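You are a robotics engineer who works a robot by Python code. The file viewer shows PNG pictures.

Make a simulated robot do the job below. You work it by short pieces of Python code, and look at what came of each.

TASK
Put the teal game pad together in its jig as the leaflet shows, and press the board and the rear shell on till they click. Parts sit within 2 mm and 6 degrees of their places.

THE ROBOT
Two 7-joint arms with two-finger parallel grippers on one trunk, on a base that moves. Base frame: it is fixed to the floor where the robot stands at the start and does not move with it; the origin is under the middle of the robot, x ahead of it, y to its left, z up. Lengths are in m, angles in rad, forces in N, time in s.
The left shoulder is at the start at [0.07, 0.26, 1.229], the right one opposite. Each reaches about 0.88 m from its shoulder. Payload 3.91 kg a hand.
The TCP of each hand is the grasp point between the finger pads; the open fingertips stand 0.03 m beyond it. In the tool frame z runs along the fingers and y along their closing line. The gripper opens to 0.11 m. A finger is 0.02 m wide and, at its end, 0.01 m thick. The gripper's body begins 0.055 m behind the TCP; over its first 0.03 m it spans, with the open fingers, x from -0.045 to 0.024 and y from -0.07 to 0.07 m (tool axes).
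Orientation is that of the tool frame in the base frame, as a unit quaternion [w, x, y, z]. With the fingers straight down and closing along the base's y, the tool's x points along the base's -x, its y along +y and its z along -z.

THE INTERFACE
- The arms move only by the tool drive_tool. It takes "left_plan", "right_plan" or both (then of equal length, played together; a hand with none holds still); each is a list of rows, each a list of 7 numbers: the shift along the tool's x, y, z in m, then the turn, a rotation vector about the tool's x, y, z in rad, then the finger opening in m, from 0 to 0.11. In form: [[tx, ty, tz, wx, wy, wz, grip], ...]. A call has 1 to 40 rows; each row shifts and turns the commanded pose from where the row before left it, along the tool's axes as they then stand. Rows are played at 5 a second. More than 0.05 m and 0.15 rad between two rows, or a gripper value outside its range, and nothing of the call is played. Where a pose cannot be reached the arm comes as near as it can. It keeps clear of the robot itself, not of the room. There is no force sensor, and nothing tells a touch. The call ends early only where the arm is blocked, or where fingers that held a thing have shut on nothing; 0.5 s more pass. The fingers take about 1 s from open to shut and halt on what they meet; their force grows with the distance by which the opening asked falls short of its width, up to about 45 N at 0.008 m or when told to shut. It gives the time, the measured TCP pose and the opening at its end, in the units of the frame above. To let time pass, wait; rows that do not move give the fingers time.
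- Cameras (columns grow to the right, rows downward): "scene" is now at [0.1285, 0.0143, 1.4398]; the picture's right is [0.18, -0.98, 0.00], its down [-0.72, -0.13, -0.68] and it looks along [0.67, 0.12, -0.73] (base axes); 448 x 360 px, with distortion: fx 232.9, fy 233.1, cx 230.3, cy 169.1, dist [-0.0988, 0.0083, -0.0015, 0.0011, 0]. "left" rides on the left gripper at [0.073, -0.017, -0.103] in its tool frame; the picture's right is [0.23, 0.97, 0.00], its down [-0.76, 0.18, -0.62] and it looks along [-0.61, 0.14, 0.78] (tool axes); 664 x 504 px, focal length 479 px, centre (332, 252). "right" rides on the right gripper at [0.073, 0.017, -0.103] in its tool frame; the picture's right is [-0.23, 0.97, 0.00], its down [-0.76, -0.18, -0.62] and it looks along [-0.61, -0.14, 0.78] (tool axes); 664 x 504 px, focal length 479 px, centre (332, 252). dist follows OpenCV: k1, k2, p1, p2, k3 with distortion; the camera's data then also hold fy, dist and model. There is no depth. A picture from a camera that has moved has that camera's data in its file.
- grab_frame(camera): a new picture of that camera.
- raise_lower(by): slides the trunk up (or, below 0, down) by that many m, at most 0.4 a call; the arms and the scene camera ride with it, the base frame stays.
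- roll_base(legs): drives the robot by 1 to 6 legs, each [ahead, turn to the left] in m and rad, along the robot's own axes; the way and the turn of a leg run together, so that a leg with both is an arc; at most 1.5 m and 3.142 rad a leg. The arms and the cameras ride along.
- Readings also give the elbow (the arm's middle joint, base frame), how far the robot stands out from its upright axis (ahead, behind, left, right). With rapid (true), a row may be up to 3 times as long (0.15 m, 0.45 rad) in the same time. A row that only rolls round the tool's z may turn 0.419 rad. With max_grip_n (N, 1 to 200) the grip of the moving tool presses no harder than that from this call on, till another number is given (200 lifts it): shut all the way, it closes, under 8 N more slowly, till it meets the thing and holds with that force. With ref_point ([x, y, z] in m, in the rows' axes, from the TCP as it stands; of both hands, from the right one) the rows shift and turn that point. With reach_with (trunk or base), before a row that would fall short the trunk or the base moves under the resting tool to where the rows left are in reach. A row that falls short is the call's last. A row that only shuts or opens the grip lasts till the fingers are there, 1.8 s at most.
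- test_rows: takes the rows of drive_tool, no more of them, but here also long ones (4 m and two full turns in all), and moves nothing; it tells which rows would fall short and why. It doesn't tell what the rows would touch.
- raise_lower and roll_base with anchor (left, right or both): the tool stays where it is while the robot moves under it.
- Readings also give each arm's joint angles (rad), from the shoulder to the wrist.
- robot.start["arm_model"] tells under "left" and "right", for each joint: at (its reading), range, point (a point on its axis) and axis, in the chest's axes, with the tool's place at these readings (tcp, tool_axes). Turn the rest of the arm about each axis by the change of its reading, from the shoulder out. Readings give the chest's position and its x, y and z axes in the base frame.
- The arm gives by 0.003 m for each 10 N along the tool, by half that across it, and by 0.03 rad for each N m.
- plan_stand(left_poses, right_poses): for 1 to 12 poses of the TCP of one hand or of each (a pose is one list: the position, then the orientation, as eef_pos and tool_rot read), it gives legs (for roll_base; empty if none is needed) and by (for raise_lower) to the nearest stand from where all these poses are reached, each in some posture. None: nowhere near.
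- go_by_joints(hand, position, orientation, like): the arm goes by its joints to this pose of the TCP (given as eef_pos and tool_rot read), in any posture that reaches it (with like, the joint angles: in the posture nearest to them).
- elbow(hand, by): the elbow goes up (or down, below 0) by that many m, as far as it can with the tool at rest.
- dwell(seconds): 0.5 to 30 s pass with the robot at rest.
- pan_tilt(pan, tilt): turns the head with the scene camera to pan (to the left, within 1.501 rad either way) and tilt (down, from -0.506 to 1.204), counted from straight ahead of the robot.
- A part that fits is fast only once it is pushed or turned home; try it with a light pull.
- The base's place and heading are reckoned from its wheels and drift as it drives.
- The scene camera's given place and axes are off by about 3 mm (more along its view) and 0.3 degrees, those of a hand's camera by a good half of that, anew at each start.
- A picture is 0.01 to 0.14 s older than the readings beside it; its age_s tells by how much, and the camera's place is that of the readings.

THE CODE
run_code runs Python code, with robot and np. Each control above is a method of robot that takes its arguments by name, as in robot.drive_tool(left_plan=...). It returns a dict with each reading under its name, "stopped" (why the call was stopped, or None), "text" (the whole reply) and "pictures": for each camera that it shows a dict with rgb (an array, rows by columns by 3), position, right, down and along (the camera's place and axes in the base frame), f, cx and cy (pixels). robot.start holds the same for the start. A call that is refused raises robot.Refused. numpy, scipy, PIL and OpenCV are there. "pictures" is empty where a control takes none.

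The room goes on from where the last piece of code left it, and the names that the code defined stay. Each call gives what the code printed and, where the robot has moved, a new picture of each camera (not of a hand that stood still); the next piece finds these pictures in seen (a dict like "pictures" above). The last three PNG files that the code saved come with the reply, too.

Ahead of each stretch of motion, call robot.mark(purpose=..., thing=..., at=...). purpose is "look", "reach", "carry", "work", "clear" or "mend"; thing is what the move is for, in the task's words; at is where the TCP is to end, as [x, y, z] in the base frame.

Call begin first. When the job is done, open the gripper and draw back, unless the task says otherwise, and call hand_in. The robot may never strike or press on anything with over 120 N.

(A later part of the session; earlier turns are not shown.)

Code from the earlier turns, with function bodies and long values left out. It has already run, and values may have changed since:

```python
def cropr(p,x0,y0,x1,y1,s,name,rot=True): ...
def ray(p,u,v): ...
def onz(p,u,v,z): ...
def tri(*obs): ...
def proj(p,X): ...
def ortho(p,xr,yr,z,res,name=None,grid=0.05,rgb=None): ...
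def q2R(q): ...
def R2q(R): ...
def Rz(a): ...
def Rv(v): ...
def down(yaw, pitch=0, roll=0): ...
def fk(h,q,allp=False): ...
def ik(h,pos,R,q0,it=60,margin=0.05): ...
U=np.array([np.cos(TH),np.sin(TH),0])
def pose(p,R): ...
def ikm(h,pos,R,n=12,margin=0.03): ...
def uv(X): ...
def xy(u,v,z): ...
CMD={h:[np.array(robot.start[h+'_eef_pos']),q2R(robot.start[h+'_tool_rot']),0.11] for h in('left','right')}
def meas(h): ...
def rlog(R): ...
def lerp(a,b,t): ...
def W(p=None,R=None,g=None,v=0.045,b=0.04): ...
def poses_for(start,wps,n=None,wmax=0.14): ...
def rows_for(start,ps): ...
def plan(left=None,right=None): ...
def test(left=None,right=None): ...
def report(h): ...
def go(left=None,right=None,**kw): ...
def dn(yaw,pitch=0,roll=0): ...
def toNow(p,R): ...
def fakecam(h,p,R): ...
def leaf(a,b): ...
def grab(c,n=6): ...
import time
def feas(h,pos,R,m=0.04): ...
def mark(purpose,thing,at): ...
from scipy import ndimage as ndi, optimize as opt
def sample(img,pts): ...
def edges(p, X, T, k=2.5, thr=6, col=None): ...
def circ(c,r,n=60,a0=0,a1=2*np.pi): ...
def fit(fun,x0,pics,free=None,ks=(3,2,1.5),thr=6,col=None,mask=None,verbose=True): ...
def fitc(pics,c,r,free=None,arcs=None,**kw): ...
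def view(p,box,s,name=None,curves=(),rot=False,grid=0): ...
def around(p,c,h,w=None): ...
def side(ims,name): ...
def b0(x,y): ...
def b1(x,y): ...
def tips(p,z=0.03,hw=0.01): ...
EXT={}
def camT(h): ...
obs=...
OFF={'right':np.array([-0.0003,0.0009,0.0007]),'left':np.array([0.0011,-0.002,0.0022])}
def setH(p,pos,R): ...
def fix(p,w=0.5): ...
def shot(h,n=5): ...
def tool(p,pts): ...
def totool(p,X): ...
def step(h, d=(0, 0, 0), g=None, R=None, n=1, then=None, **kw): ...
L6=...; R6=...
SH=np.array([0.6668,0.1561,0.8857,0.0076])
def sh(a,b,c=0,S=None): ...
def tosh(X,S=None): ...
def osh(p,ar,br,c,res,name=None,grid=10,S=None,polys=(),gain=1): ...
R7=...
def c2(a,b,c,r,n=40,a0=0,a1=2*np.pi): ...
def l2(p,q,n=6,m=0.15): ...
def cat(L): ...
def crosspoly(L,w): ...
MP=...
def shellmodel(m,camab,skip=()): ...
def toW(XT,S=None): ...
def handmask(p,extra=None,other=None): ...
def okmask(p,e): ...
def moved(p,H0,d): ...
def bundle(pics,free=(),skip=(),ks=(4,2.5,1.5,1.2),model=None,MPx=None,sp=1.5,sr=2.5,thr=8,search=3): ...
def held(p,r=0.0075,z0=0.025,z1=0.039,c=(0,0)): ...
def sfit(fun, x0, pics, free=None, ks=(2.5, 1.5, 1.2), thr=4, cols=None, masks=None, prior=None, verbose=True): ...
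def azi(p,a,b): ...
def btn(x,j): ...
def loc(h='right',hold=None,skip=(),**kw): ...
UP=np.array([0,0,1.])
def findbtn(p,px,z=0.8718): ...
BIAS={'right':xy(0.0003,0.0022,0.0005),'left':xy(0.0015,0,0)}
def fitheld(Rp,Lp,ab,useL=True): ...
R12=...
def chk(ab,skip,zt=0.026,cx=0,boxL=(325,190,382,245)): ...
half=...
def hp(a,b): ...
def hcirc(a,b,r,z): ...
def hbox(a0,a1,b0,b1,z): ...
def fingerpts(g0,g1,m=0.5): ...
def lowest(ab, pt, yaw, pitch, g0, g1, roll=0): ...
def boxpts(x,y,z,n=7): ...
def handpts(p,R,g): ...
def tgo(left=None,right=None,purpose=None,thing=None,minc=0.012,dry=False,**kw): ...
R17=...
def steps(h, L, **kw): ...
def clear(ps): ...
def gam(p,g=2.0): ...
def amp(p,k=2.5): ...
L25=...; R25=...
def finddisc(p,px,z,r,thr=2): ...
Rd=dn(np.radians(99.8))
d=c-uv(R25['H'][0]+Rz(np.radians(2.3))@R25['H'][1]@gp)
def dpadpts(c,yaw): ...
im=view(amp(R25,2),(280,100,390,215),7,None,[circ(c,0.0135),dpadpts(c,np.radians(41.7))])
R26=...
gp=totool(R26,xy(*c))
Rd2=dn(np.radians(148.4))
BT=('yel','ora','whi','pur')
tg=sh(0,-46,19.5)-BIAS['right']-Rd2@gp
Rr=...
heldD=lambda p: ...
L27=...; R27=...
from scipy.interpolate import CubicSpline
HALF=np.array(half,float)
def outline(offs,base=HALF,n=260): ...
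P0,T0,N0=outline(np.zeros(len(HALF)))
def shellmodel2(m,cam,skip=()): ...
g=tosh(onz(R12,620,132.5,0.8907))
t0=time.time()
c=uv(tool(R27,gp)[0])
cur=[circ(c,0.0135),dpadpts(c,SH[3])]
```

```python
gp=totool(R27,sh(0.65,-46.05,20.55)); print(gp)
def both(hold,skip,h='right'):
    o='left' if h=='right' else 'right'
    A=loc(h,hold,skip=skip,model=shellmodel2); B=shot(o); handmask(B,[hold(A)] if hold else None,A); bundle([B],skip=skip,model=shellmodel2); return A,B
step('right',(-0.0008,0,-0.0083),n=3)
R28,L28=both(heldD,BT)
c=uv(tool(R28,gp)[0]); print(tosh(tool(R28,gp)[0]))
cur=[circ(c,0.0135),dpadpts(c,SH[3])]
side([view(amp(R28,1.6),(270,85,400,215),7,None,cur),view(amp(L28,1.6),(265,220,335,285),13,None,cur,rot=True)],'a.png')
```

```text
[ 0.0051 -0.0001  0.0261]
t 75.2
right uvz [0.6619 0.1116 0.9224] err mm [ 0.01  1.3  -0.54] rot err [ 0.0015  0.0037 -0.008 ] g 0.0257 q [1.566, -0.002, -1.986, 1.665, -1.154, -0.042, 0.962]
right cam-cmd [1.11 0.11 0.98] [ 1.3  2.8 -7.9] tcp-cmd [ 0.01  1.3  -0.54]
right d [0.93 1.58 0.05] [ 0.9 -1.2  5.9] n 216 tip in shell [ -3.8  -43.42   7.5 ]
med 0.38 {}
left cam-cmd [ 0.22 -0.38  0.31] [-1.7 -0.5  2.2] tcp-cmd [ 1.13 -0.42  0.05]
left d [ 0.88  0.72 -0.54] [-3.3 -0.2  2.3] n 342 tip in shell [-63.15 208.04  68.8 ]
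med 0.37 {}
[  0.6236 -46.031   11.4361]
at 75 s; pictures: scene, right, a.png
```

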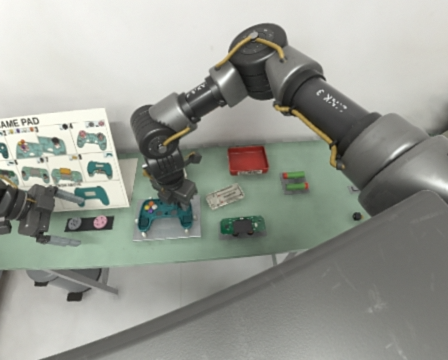

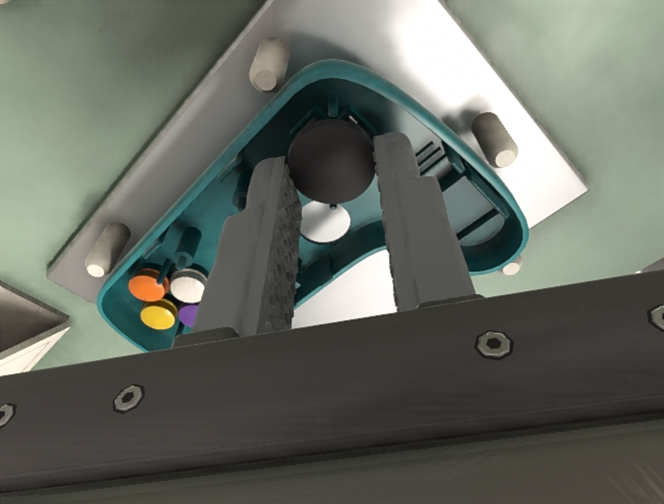

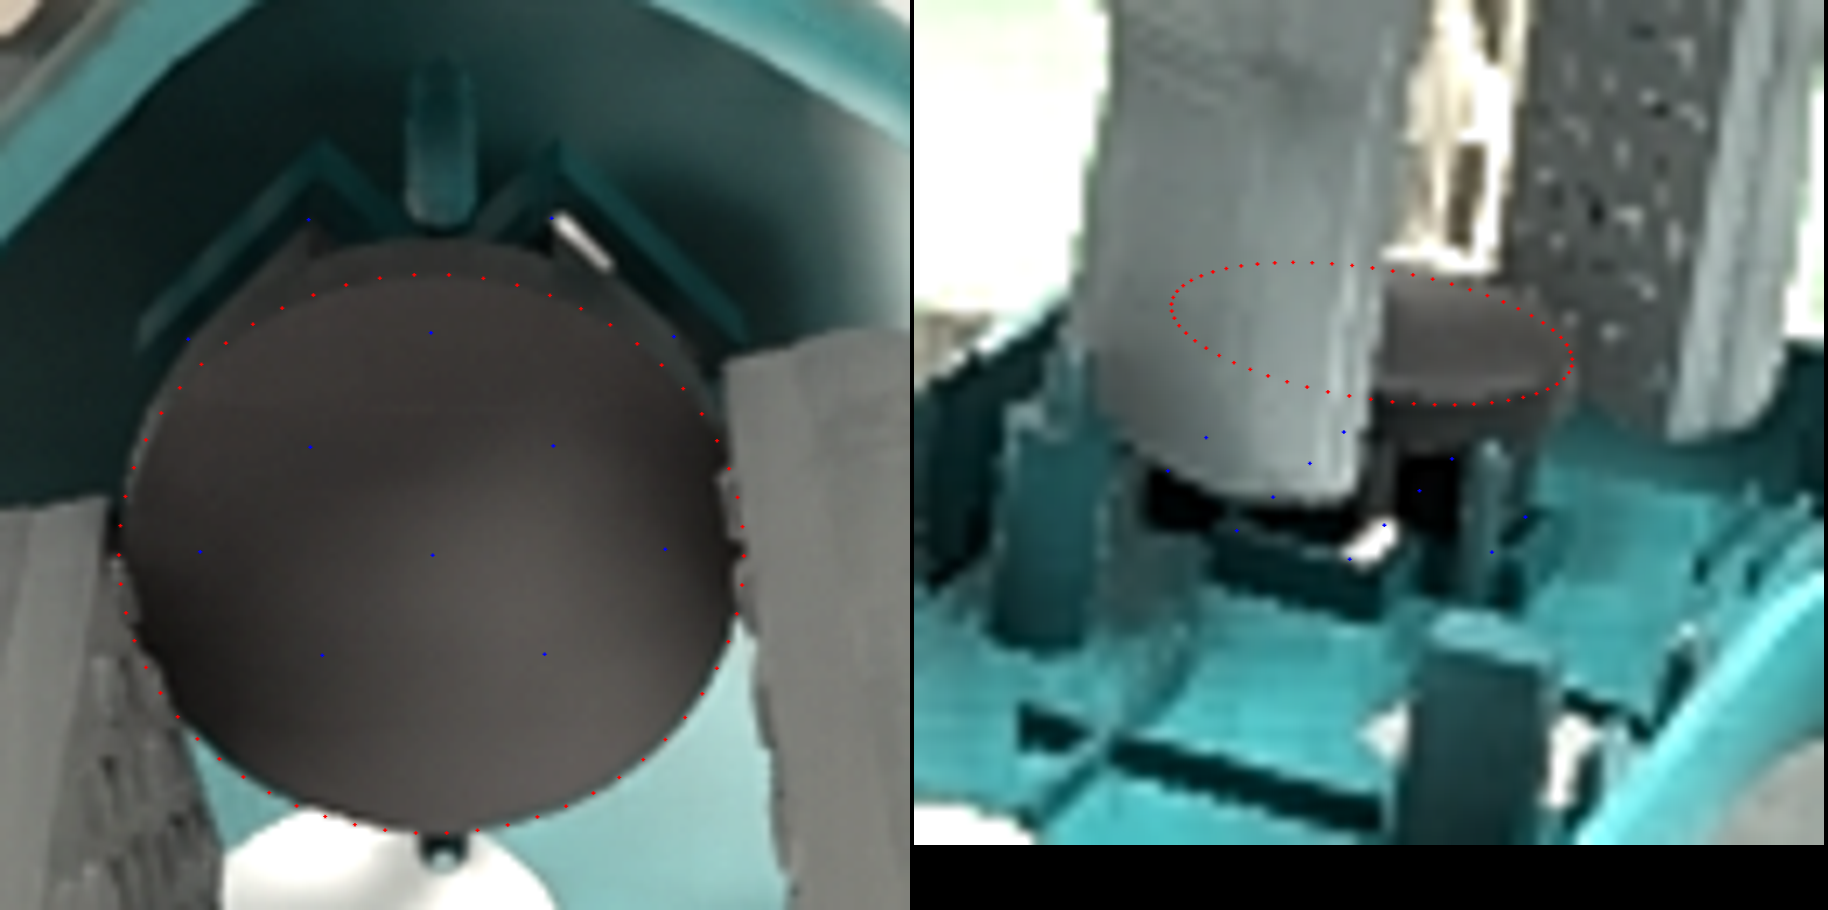

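```python
steps('right',[(-0.7,0.05,0),(0,0,-0.5),(0,0,-1.5),(0,0,-2),(0,0,-1.5)])
R29,L29=both(heldD,BT+('cross',))
c=uv(tool(R29,gp)[0]); print(tosh(tool(R29,gp)[0]))
cur=[circ(c,0.0135),dpadpts(c,SH[3])]
side([view(amp(R29,1.6),(270,85,400,215),7,None,cur),view(amp(L29,1.6),(265,220,335,285),13,None,cur,rot=True)],'a.png')
```

```text
t 76.5
right uvz [0.6611 0.1128 0.9173] err mm [-0.14  2.47 -0.14] rot err [ 0.0015  0.0037 -0.008 ] g 0.0257 q [1.557, -0.005, -1.991, 1.66, -1.15, -0.049, 0.958]
right cam-cmd [1.12 1.78 1.46] [ 2.8  4.8 -5.2] tcp-cmd [-0.14  2.47 -0.14]
right d [0.56 0.32 0.73] [ 0.1 -1.7  5.4] n 205 tip in shell [ -4.95 -43.21   3.13]
med 0.34 {}
left cam-cmd [ 0.14 -0.26  0.23] [-1.8 -0.5  2.2] tcp-cmd [ 1.15 -0.32 -0.05]
left d [ 0.68  0.82 -0.4 ] [-3.3 -0.4  3.1] n 340 tip in shell [-63.35 208.25  68.85]
med 0.4 {}
[ -0.5253 -45.8164   7.06  ]
at 77 s; pictures: scene, right, a.png
```

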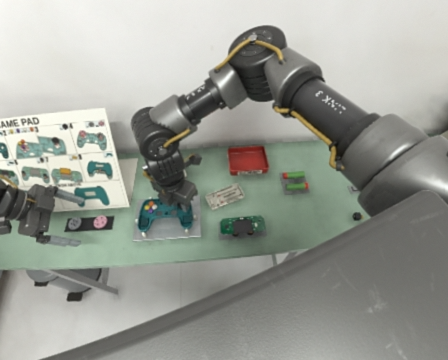

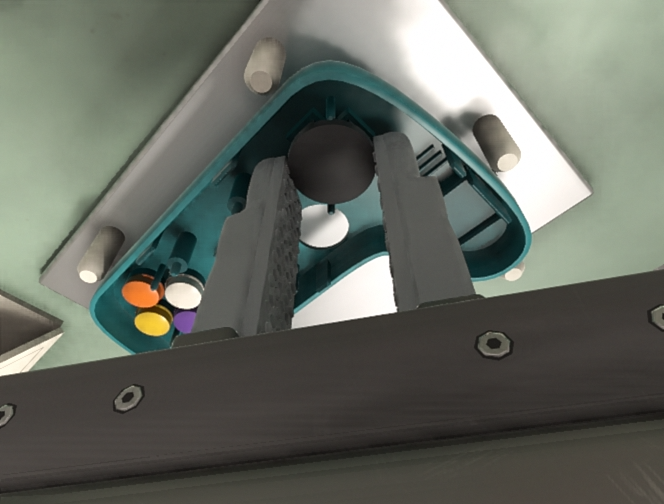

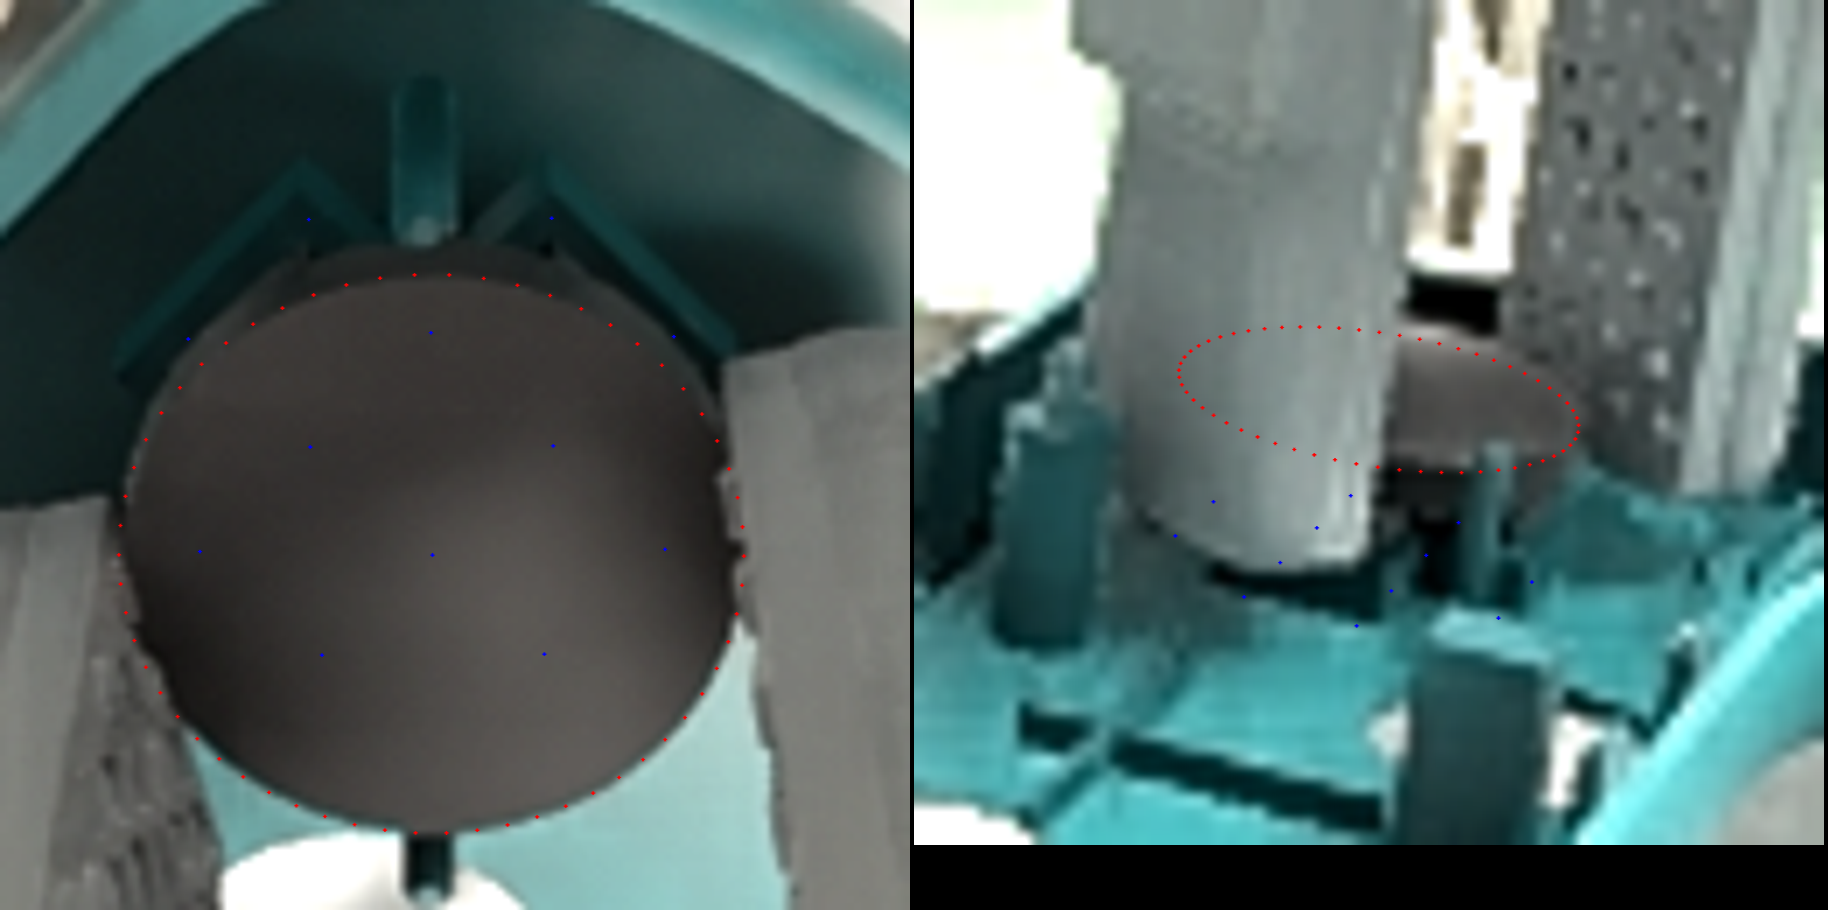

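```python
steps('right',[(0.3,-0.1,-0.9),(0,0,-0.9),(0,0,0,0.030)])
R30,L30=both(heldD,BT+('cross',))
x=sfit(lambda x,j:c2(*x),[0,-46,3.7,13.5],[R30,L30],free=[0,1,2],thr=2)
side([view(amp(R30,1.6),(270,85,400,215),6,None,[toW(c2(0,-46,3.7,13.5))]),view(amp(L30,1.6),(265,220,335,285),12,None,[toW(c2(0,-46,3.7,13.5))],rot=True)],'a.png')
side([view(L25,(335,0,490,85),6,grid=10),view(R7,(0,215,100,310),7,grid=10)],'b.png')
view(R17,(0,265,180,370),8,'c.png',grid=10)
```

```text
t 77.4
right uvz [0.6615 0.1128 0.9165] err mm [-0.03  2.58  0.86] rot err [ 0.0008  0.0019 -0.0021] g 0.0298 q [1.553, -0.007, -1.993, 1.655, -1.148, -0.051, 0.951]
right cam-cmd [1.12 2.16 1.55] [ 1.7  3.6 -2.2] tcp-cmd [-0.03  2.58  0.86]
right d [0.55 0.68 0.03] [ 0.4 -0.7  6.6] n 201 tip in shell [ -4.59 -42.72   1.18]
med 0.32 {}
left cam-cmd [ 0.22 -0.38  0.31] [-1.8 -0.5  2.2] tcp-cmd [ 1.13 -0.42  0.05]
left d [ 0.8   0.77 -0.58] [-3.5 -0.4  2.6] n 332 tip in shell [-63.22 208.08  68.77]
med 0.36 {}
fit [ -0.15 -45.58   3.66  13.5 ] n [38, 28] mad 0.19
at 77 s; pictures: scene, right, a.png, b.png, c.png
```

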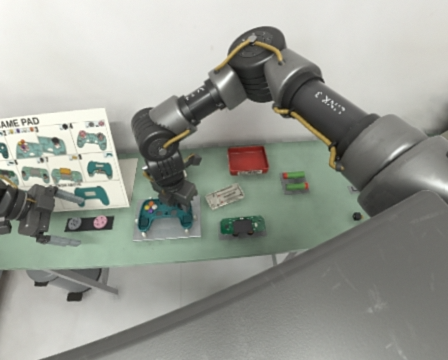

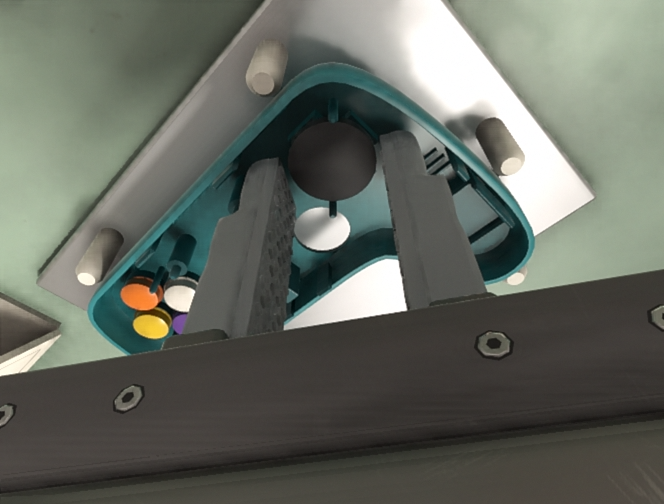

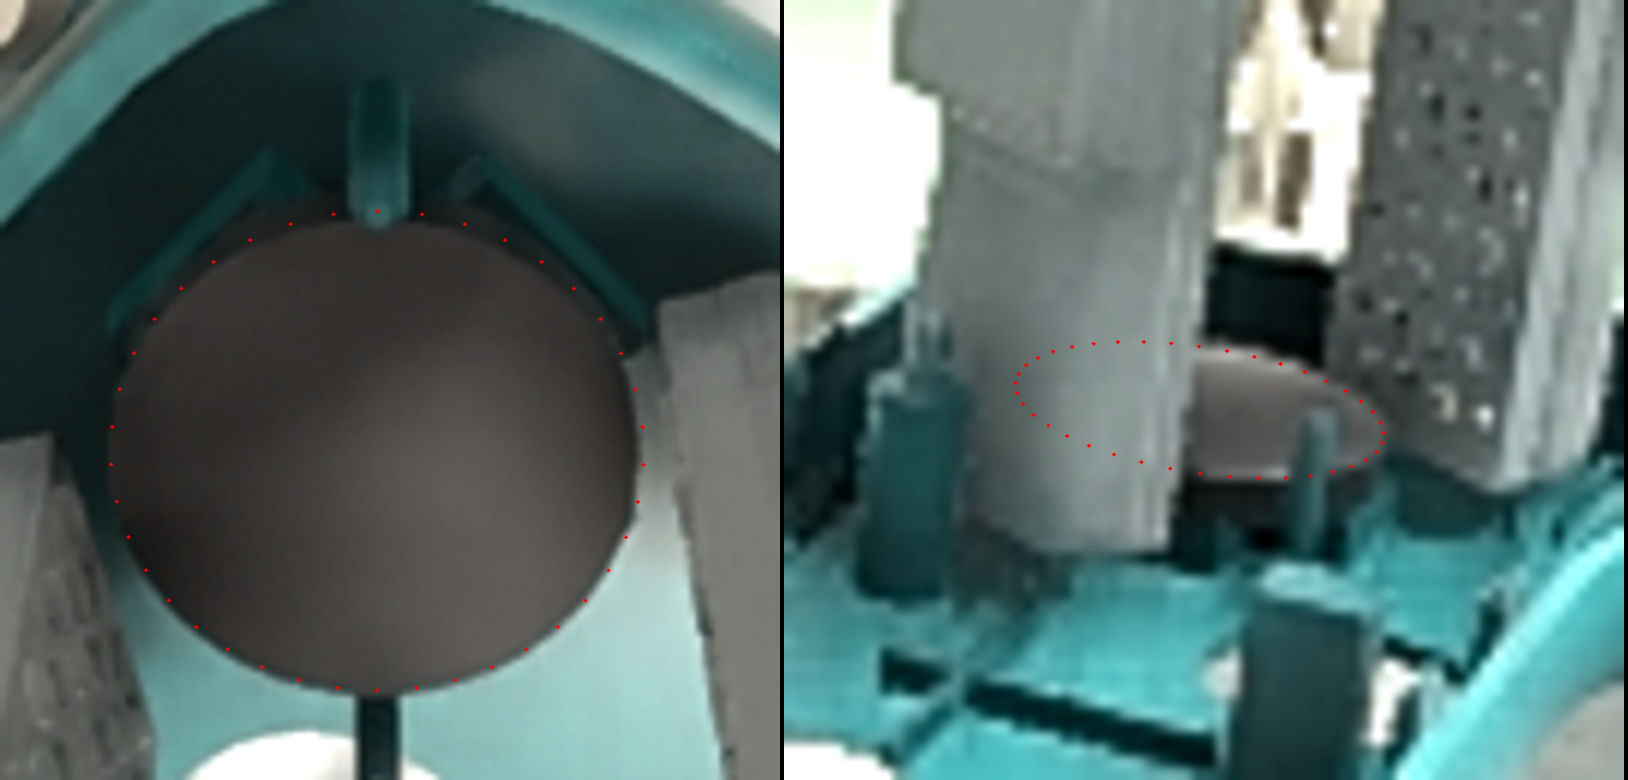

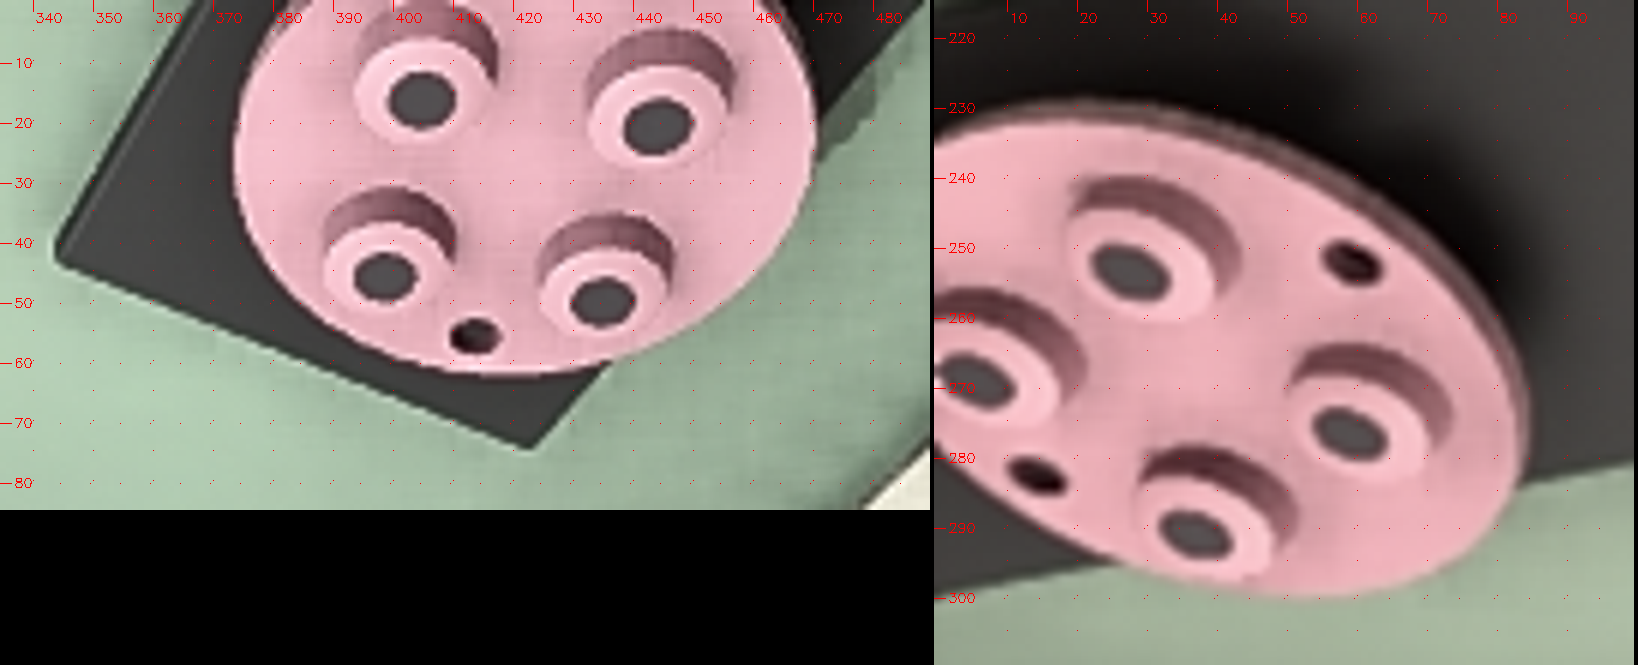

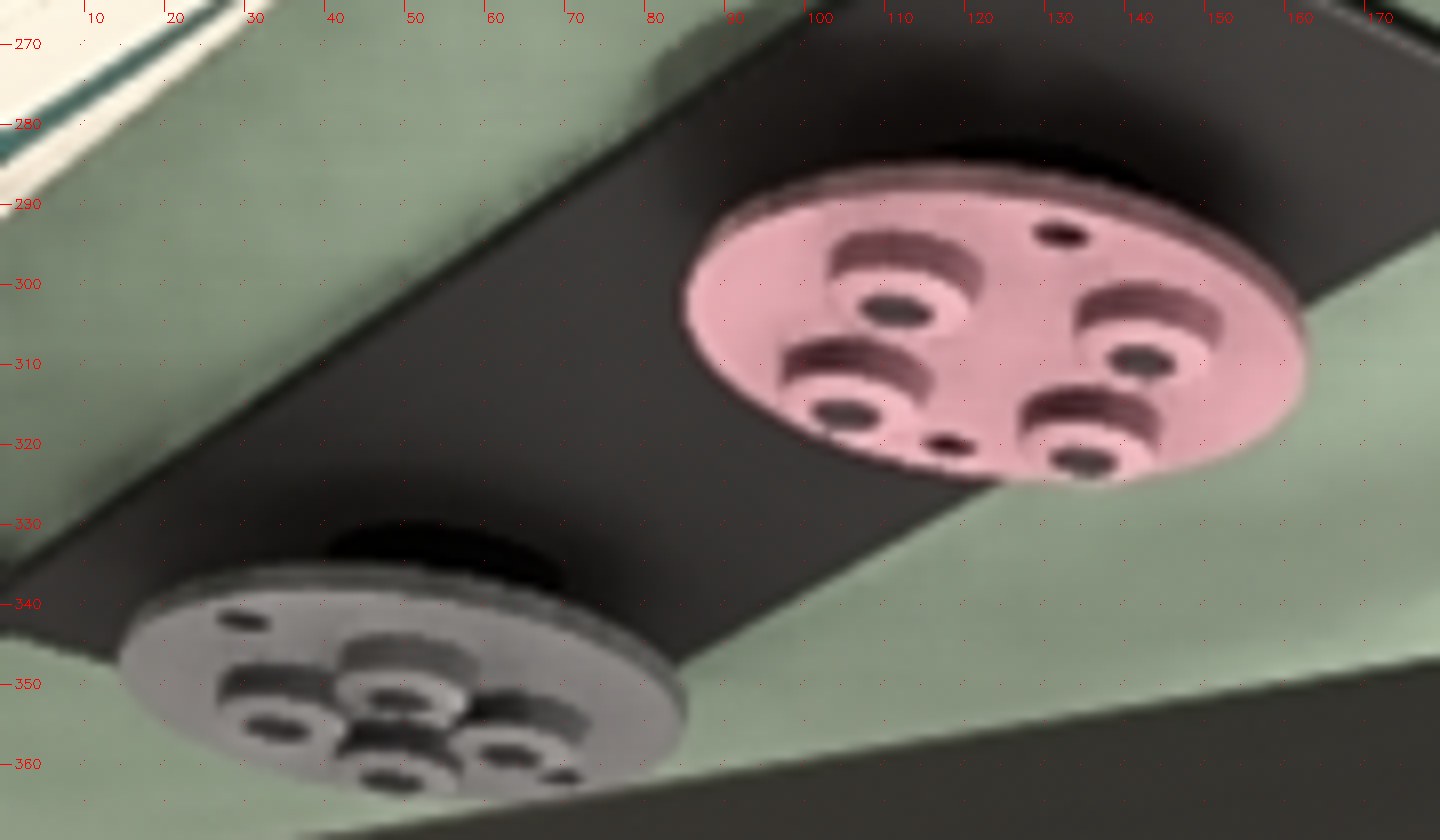

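```python
bundle([L25],model=shellmodel2,skip=BT)
hs=[]
for a,b,c in [((59.3,252.2),(132,293.8),(413.5,55.5)),((14.3,282.5),(118.2,320),None),((27.7,253.5),(111.5,303.4),(435,49.8)),((59,276.5),(142,309.6),(398.6,45.6)),((37,291),(135,322),(404.7,16.2)),((5.7,269),(105,316.2),(444.2,20.5))]:
    X,e=tri((R7,*a),(R17,*b),*([(L25,*c)] if c else [])); print(tosh(X),e); hs.append(tosh(X))
def memb(x,cam=None,parts='dhp'):
    a,b,c,yaw,Rr_,hd,hr,bd,bh,pr,th=x[:11]; L=[]
    if 'd' in parts: L.append(c2(a,b,c,Rr_,80))
    if 'h' in parts: L+=[c2(a+s*hd*np.cos(yaw),b+s*hd*np.sin(yaw),c,hr,16) for s in(1,-1)]
    if 'p' in parts: L+=[c2(a+bd*np.cos(yaw+np.pi/4+k*np.pi/2),b+bd*np.sin(yaw+np.pi/4+k*np.pi/2),c+bh,pr,20) for k in range(4)]
    if cam is not None:
        t=np.arctan2(cam[1]-b,cam[0]-a); L.append(c2(a,b,c-th,Rr_,30,t-1.1,t+1.1))
    return cat(L)
cen=np.mean(hs[2:],0); yaw=np.arctan2(*(hs[0]-cen)[1::-1])
pics=[R7,R17,L25]
PK=sfit(lambda x,j:memb(x,tosh(pics[j]['position'])),[cen[0],cen[1],hs[0][2],yaw,20,16,1.7,11,cen[2]-hs[0][2],2.3,2],pics,ks=(2,1.5,1.2,1))
h1=tosh(onz(R17,30,342,sh(0,0,PK[2])[2]));h2=tosh(onz(R17,69.3,361.7,sh(0,0,PK[2])[2])); print(h1,h2,np.linalg.norm(h1-h2))
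GR=PK.copy(); GR[:2]=(h1+h2)[:2]/2; GR[3]=np.arctan2(*(h1-h2)[1::-1]); GR[7]=8
GR=sfit(lambda x,j:memb(x,tosh(R17['position'])),GR,[R17],free=[0,1,3,7],ks=(2,1.5,1))
print(np.degrees([PK[3],GR[3]]),uv(sh(*PK[:3])),uv(sh(*GR[:3])))
view(R17,(0,265,180,370),7,'c.png',[toW(memb(PK,tosh(R17['position']))),toW(memb(GR,tosh(R17['position'])))]);
```

```text
left d [ 0.5   1.31 -0.77] [-2.3 -0.7  2.1] n 441 tip in shell [-63.18 208.38  69.44]
med 0.37 {}
[-23.8522 185.1117 -12.0808] [0.0002, 0.0004, 0.0003]
[-35.2638 215.6313 -12.5752] [0.0004, 0.0004]
[-19.3597 195.492   -8.677 ] [0.0002, 0.0005, 0.0003]
[-33.8897 190.1378  -8.7355] [0.0002, 0.0005, 0.0003]
[-39.2803 204.7004  -8.6959] [0.0002, 0.0006, 0.0004]
[-24.6323 210.1225  -8.7123] [0.0001, 0.0005, 0.0004]
fit [-29.03 200.16 -12.09  -1.22  19.59  15.96   1.71  11.     3.38   2.25   2.18] n [193, 130, 155] mad 0.18
[-15.2281 274.6411 -12.0936] [-45.3401 285.7904 -12.0936] 32.109761430725996
fit [-30.31 280.23 -12.09  -0.35  19.59  15.96   1.71   8.02   3.38   2.25   2.18] n [208] mad 0.11
[-70.0284 -19.9048] [0.6363 0.356  0.8736] [0.6344 0.4361 0.8736]
at 77 s; pictures: c.png
```

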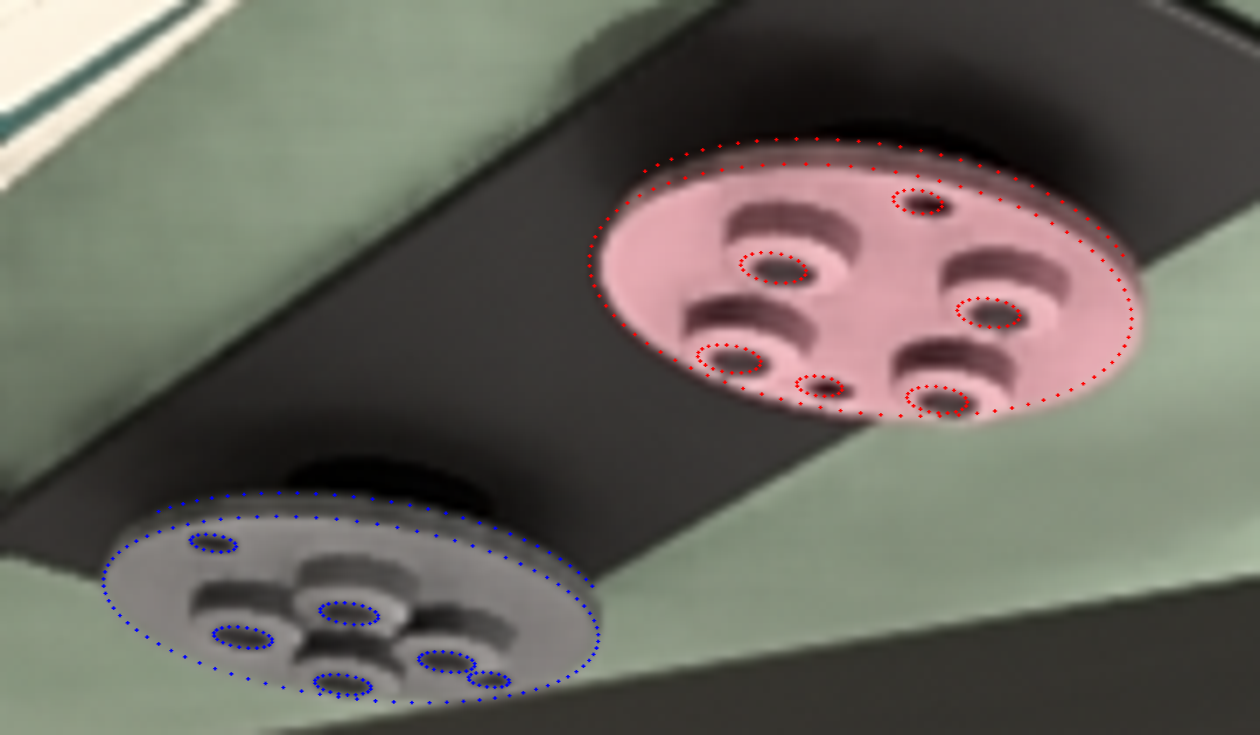

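```python
print('leaflet foot',uv(onz(L25,419.5,140,0.8595)),uv(onz(L25,565,0,0.8595)))
hcirc(0,-46,13.5,3.7)
for ab in ((0,46),(0,-46)): print([(d,round(lowest(ab,np.array([0,0,30]),np.radians(d),0,38,43),1)) for d in range(-160,-19,10)])
Rob=dn(np.radians(108),0.55); camR=EXT['right'][0]; pob=xy(0.715,-0.15,1.03)-Rob@camR
print(uv(pob),proj(fakecam('right',pob,Rob),np.array([sh(0,46,10),sh(0,-46,10),sh(-45,60,0)])))
Rk=dn(np.radians(-110)); tg=sh(*PK[:3])+UP*(0.028+0.009)-BIAS['left']
Lr=[W(tg+0.035*UP-0.005*U,Rk,0.052,b=0.025),W(tg,v=0.02)]
Rr=[W(CMD['right'][0]+0.045*UP,b=0.02,v=0.035),W(pob,Rob,0.08)]
if tgo(Lr,Rr,dry=True) is None:
    ps,pl=plan(Lr,Rr)
    if min(clear(ps['left'])[1],clear(ps['right'])[1])>0.009 and 'every row' in robot.test_rows(**pl)['text']:
        mark('reach','pink rubber pad',tg); go(Lr,Rr)
        L31=shot('left'); R31=loc('right',None,skip=BT+('cross',),model=shellmodel2)
```

```text
leaflet foot [0.6883 0.2691 0.8595] [0.6858 0.3834 0.8595]
[(-160, 16.3), (-150, 16.3), (-140, 16.3), (-130, 11.0), (-120, 11.0), (-110, 11.0), (-100, 8.0), (-90, 8.0), (-80, 8.0), (-70, 8.0), (-60, 8.0), (-50, 8.0), (-40, 8.0), (-30, 8.0), (-20, 8.0)]
[(-160, 8.0), (-150, 8.0), (-140, 8.0), (-130, 8.0), (-120, 8.0), (-110, 8.0), (-100, 8.0), (-90, 8.0), (-80, 8.0), (-70, 11.0), (-60, 11.0), (-50, 11.0), (-40, 16.3), (-30, 16.3), (-20, 16.3)]
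[ 0.6953 -0.0344  0.9803] [[320.2035 251.6512]
 [333.0665 197.1527]
 [370.5655 242.8148]]
left wall 0.201 leaflet 0.018 other leaflet 1.090 table 0.021
right wall 0.119 leaflet 0.082 other leaflet 0.599 table 0.038
NOT MOVED: 10 every row is in reach
t 80.2 rows 10
left uvz [0.6368 0.3544 0.9114] err mm [ 2.01 -1.64  0.79] rot err [-0.0035 -0.0019  0.0054] g 0.0523 q [1.653, 0.449, -2.19, 1.758, -0.979, -0.028, 0.618]
right uvz [ 0.6958 -0.0326  0.9794] err mm [ 0.5   1.76 -0.95] rot err [ 0.0037  0.0029 -0.0029] g 0.081 q [1.471, 0.813, -1.787, 2.082, -0.826, -0.007, 1.201]
left cam-cmd [ 1.11 -0.94 -0.22] [-4.1 -1.9  2.3] tcp-cmd [ 2.01 -1.64  0.79]
right cam-cmd [1.36 1.53 1.48] [ 6.3  2.9 -0.7] tcp-cmd [ 0.5   1.76 -0.95]
right d [ 0.48  0.27 -1.08] [ 4.8 -0.5  0.9] n 358 tip in shell [  23.7  -173.56   68.42]
med 0.48 {}
at 80 s; pictures: scene, right, left
```

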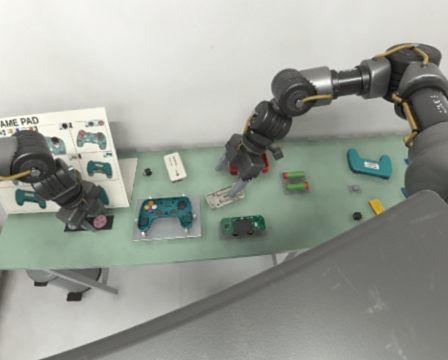

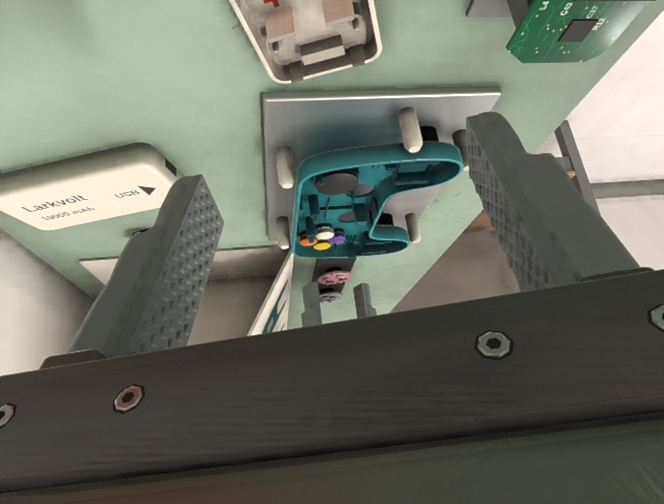

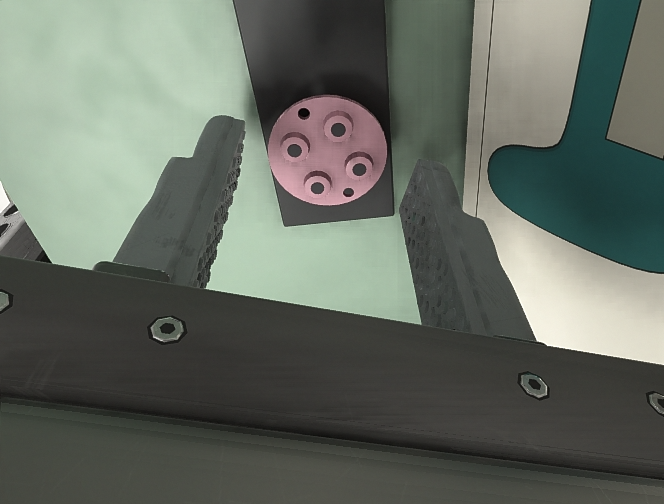

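```python
def fitmemb(p,x0,free=(0,1,2,3),masks=None,ks=(3,2,1.5,1.2)):
    return sfit(lambda x,j:memb(x),x0,[p],free=free,ks=ks,masks=masks,thr=8)
x0=PK.copy(); hA=tosh(onz(L31,304,114,0.8736));hB=tosh(onz(L31,348.3,192.3,0.8736)); x0[:2]=(hA+hB)[:2]/2; print(np.linalg.norm(hA-hB))
x0[5]=16;x0[7]=11
x=fitmemb(L31,x0,free=(0,1,2,3,4,6,8,9)); print(totool(L31,sh(*x[:3]))*1000,np.degrees(x[3])); PK1=x
side([view(L31,(255,85,400,215),6,None,[toW(memb(x))]),view(L31,(228,108,258,148),12,grid=5),view(L31,(392,148,432,218),11,grid=5)],'a.png')
view(R31,(295,255,385,325),12,'b.png',[tips(L31,hw=0.0098),toW(memb(x,parts='d'))],rot=True);
```

```text
31.645202091386654
fit [-28.74 198.74 -12.98  -1.22  19.58  16.     1.87  11.     3.37   2.31   2.18] n [186] mad 0.10
[ 0.0675  0.1542 38.1741] -70.1457819642417
at 80 s; pictures: a.png, b.png
```

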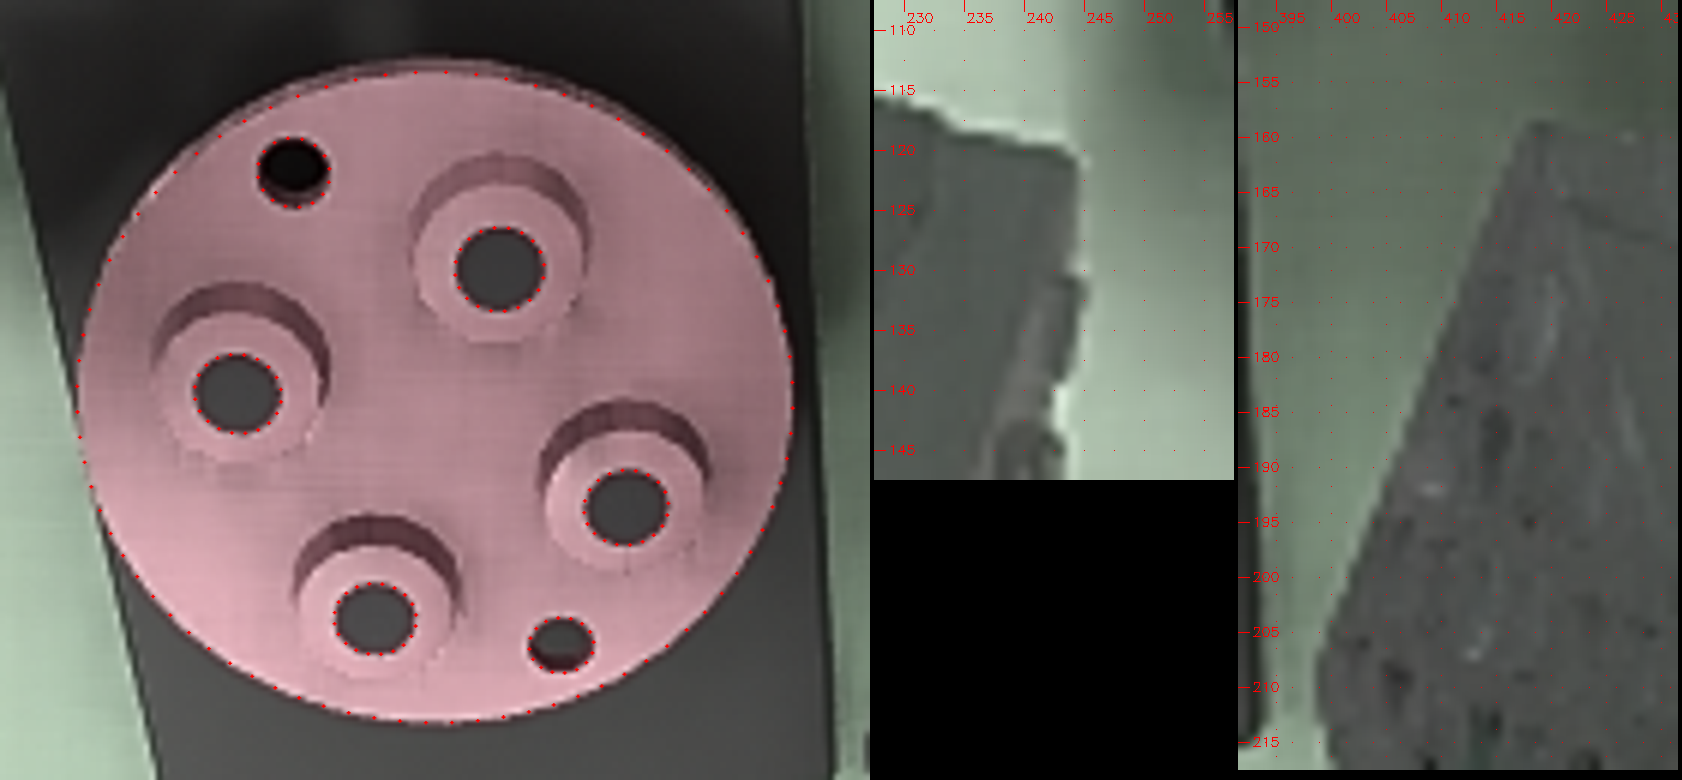

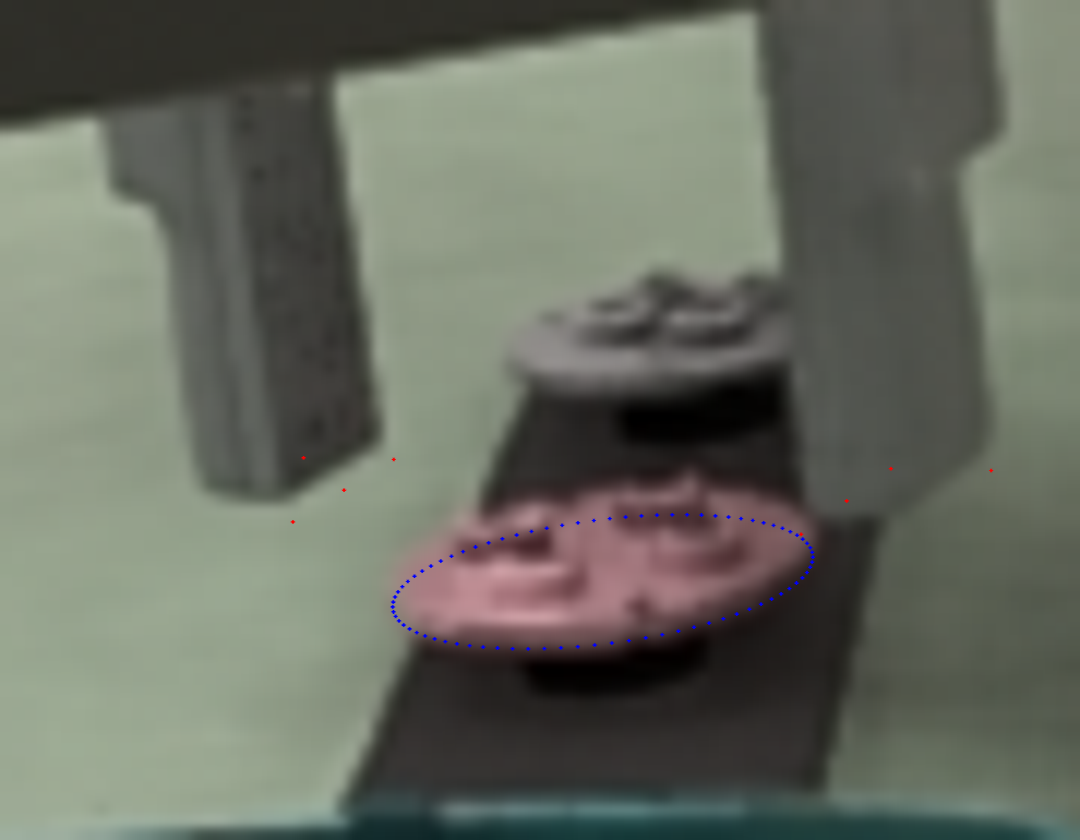

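```python
obs['left']+=[(0.0523,-1,1,244.6,120.2),(0.0523,1,1,417.6,158.0),(0.0523,1,-1,398.2,208.0)]
h='left'
def res(x):
    out=[]
    for g,s,fx,u_,v_ in obs[h]:
        X=Rv(x[5:8])@np.array([fx*x[3],s*(g/2+x[4]),0])+np.array([0,0,0.03])+x[:3]; out+=list(proj(camT(h),X)-[u_,v_])
    return np.r_[out,x[5:8]/0.004*0.3,x[4]*10]
s=opt.least_squares(res,[0,0,0,0.01,0,0,0,0],x_scale=1e-3); print(np.round(s.x*1000,2),np.round(s.fun,2))
OFF['left']=(OFF['left']+s.x[:3])/2; fix(L31)
x=fitmemb(L31,PK1); PK1=x; print(totool(L31,sh(*x[:3]))*1000,np.degrees(x[3]))
gpl=np.array([0,0,0.0276]); d=uv(sh(*x[:3])-tool(L31,gpl)[0]); print(d)
step('left',d,g=0.047,n=3)
L32=shot('left');R32=shot('right'); setH(R32,*R31['H'])
x=fitmemb(L32,np.r_[tosh(tool(L32,gpl)[0]),PK1[3:]],ks=(4,3,2,1.2)); PK2=x; print(totool(L32,sh(*x[:3]))*1000,np.degrees(x[3]))
side([view(L32,(245,100,410,250),5,None,[toW(memb(x))]),view(R32,(295,250,380,315),11,None,[tips(L32,hw=0.0098),toW(memb(x,parts='d'))],rot=True)],'a.png')
```

```text
[ 0.75 -1.91  2.89  9.6   0.97 -0.75  1.37  0.38] [ 0.21 -0.01 -0.24 -0.15  0.03 -0.35 -0.03  0.11  0.01  0.18 -0.12  0.11  0.13  0.11 -0.06  0.1   0.03  0.01]
fit [-28.72 198.92 -12.63  -1.22  19.58  16.     1.87  11.     3.37   2.31   2.18] n [186] mad 0.10
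[ 0.245   0.1088 37.8203] -70.12813510380052
[ 0.0002  0.0002 -0.0102]
t 81.1
left uvz [0.6362 0.3554 0.9004] err mm [ 1.2  -0.84  0.01] rot err [-0.0045 -0.0002  0.0054] g 0.0486 q [1.613, 0.452, -2.169, 1.73, -0.988, -0.045, 0.592]
left cam-cmd [ 1.47  0.82 -0.62] [-4.9 -0.3  3.3] tcp-cmd [ 1.2  -0.84  0.01]
right cam-cmd [1.44 1.58 1.45] [ 6.   2.7 -0.3] tcp-cmd [ 0.62  1.83 -1.05]
fit [-29.74 199.94 -13.27  -1.22  19.58  16.     1.87  11.     3.37   2.31   2.18] n [188] mad 0.11
[-0.4881 -0.6241 27.6469] -70.06232004374809
at 81 s; pictures: scene, left, a.png
```

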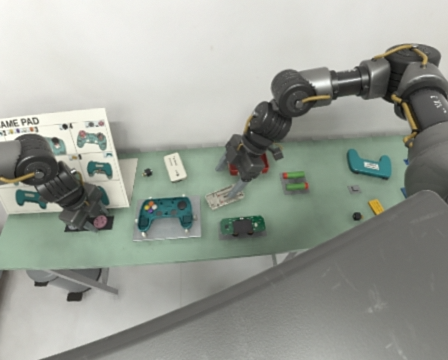

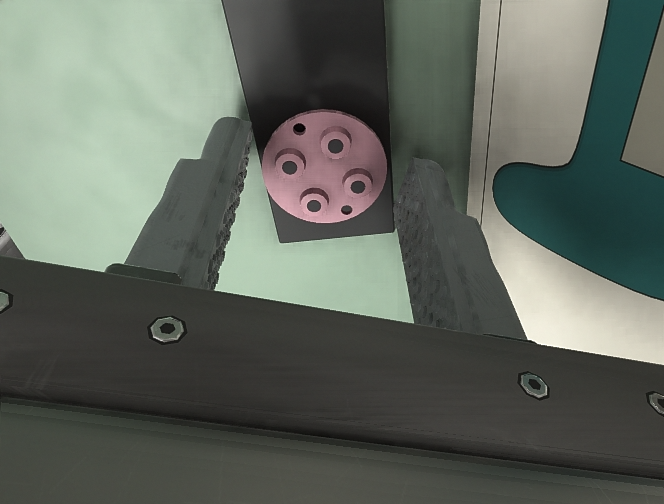

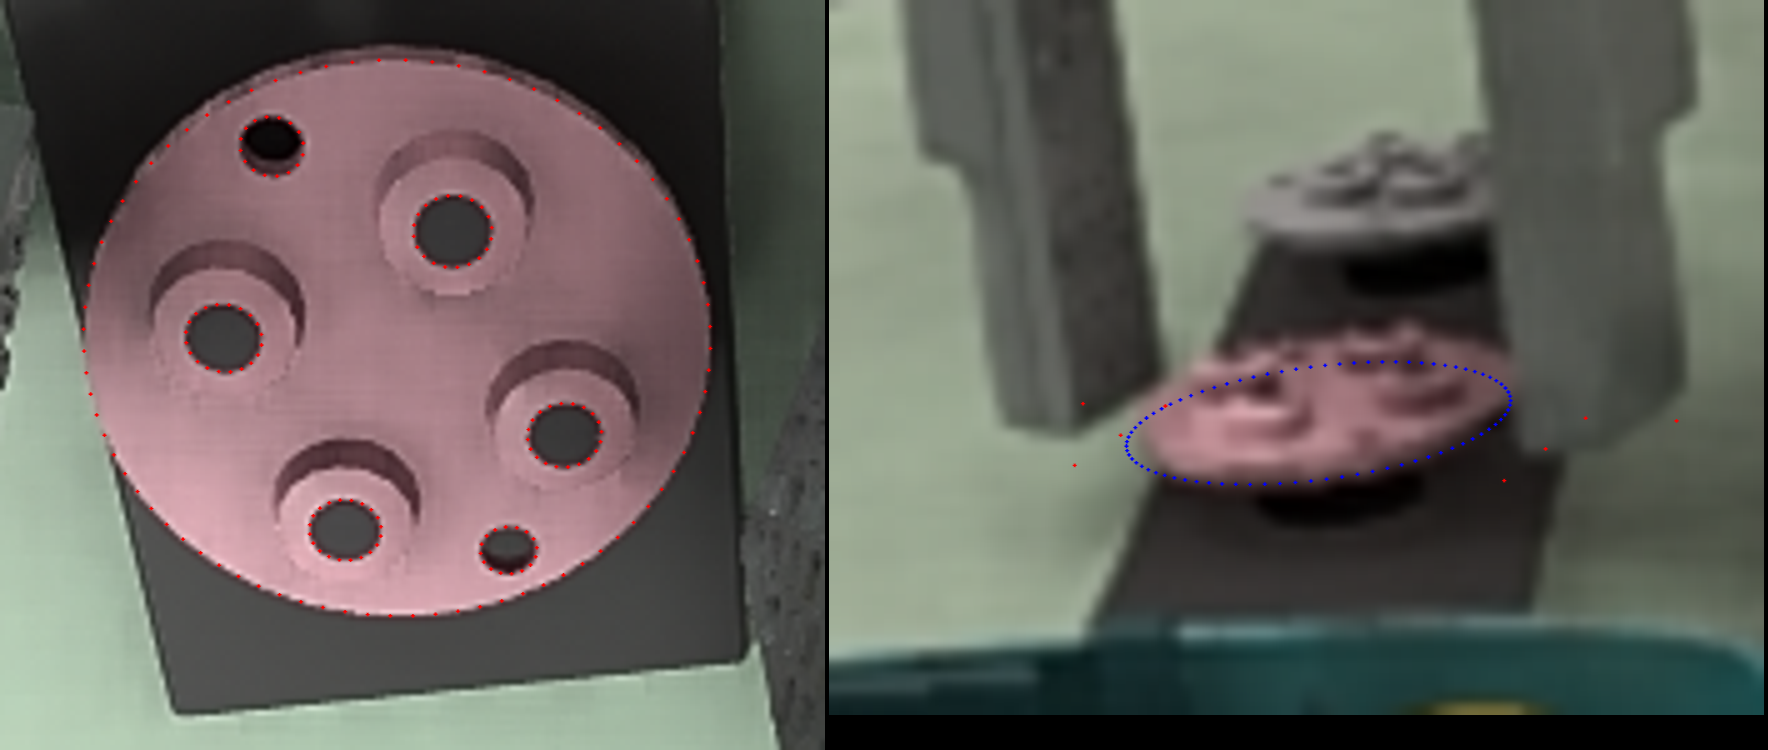

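```python
steps('left',[(-0.5,0,-0.4),(0,0,0,0.0)],max_grip_n=10)
L33=shot('left')
def memb6(x,base):
    X,T=memb(np.r_[0,0,0,x[3],base[4:]]); Rt=Rv([x[4],x[5],0]); return X@Rt.T+x[:3],T@Rt.T
def fitm6(p,c,yaw,base,tilt=(0,0),ks=(3,2,1.5,1.2)):
    handmask(p); return sfit(lambda x,j:memb6(x,base),[*c,yaw,*tilt],[p],ks=ks,masks=[1],thr=8)
x=fitm6(L33,tosh(tool(L33,gpl)[0]),PK2[3],PK2); gpl=totool(L33,sh(*x[:3])); print(gpl*1000,np.degrees(x[3:])); X33=x
view(L33,(245,100,410,250),6,'a.png',[toW(memb6(x,PK2))]);
```

```text
t 82.4
left uvz [0.6378 0.3567 0.9022] err mm [3.34 0.54 2.21] rot err [-0.0045 -0.0002  0.0054] g 0.0379 q [1.613, 0.454, -2.169, 1.728, -0.988, -0.047, 0.59]
left cam-cmd [ 2.63  0.63 -0.37] [-4.3 -0.8  2.7] tcp-cmd [3.34 0.54 2.21]
fit [-28.   197.82 -17.69  -1.16   0.    -0.06] n [70] mad 0.27
[-2.8086  0.8391 32.9089] [-66.4476   0.0895  -3.2607]
at 82 s; pictures: scene, left, a.png
```

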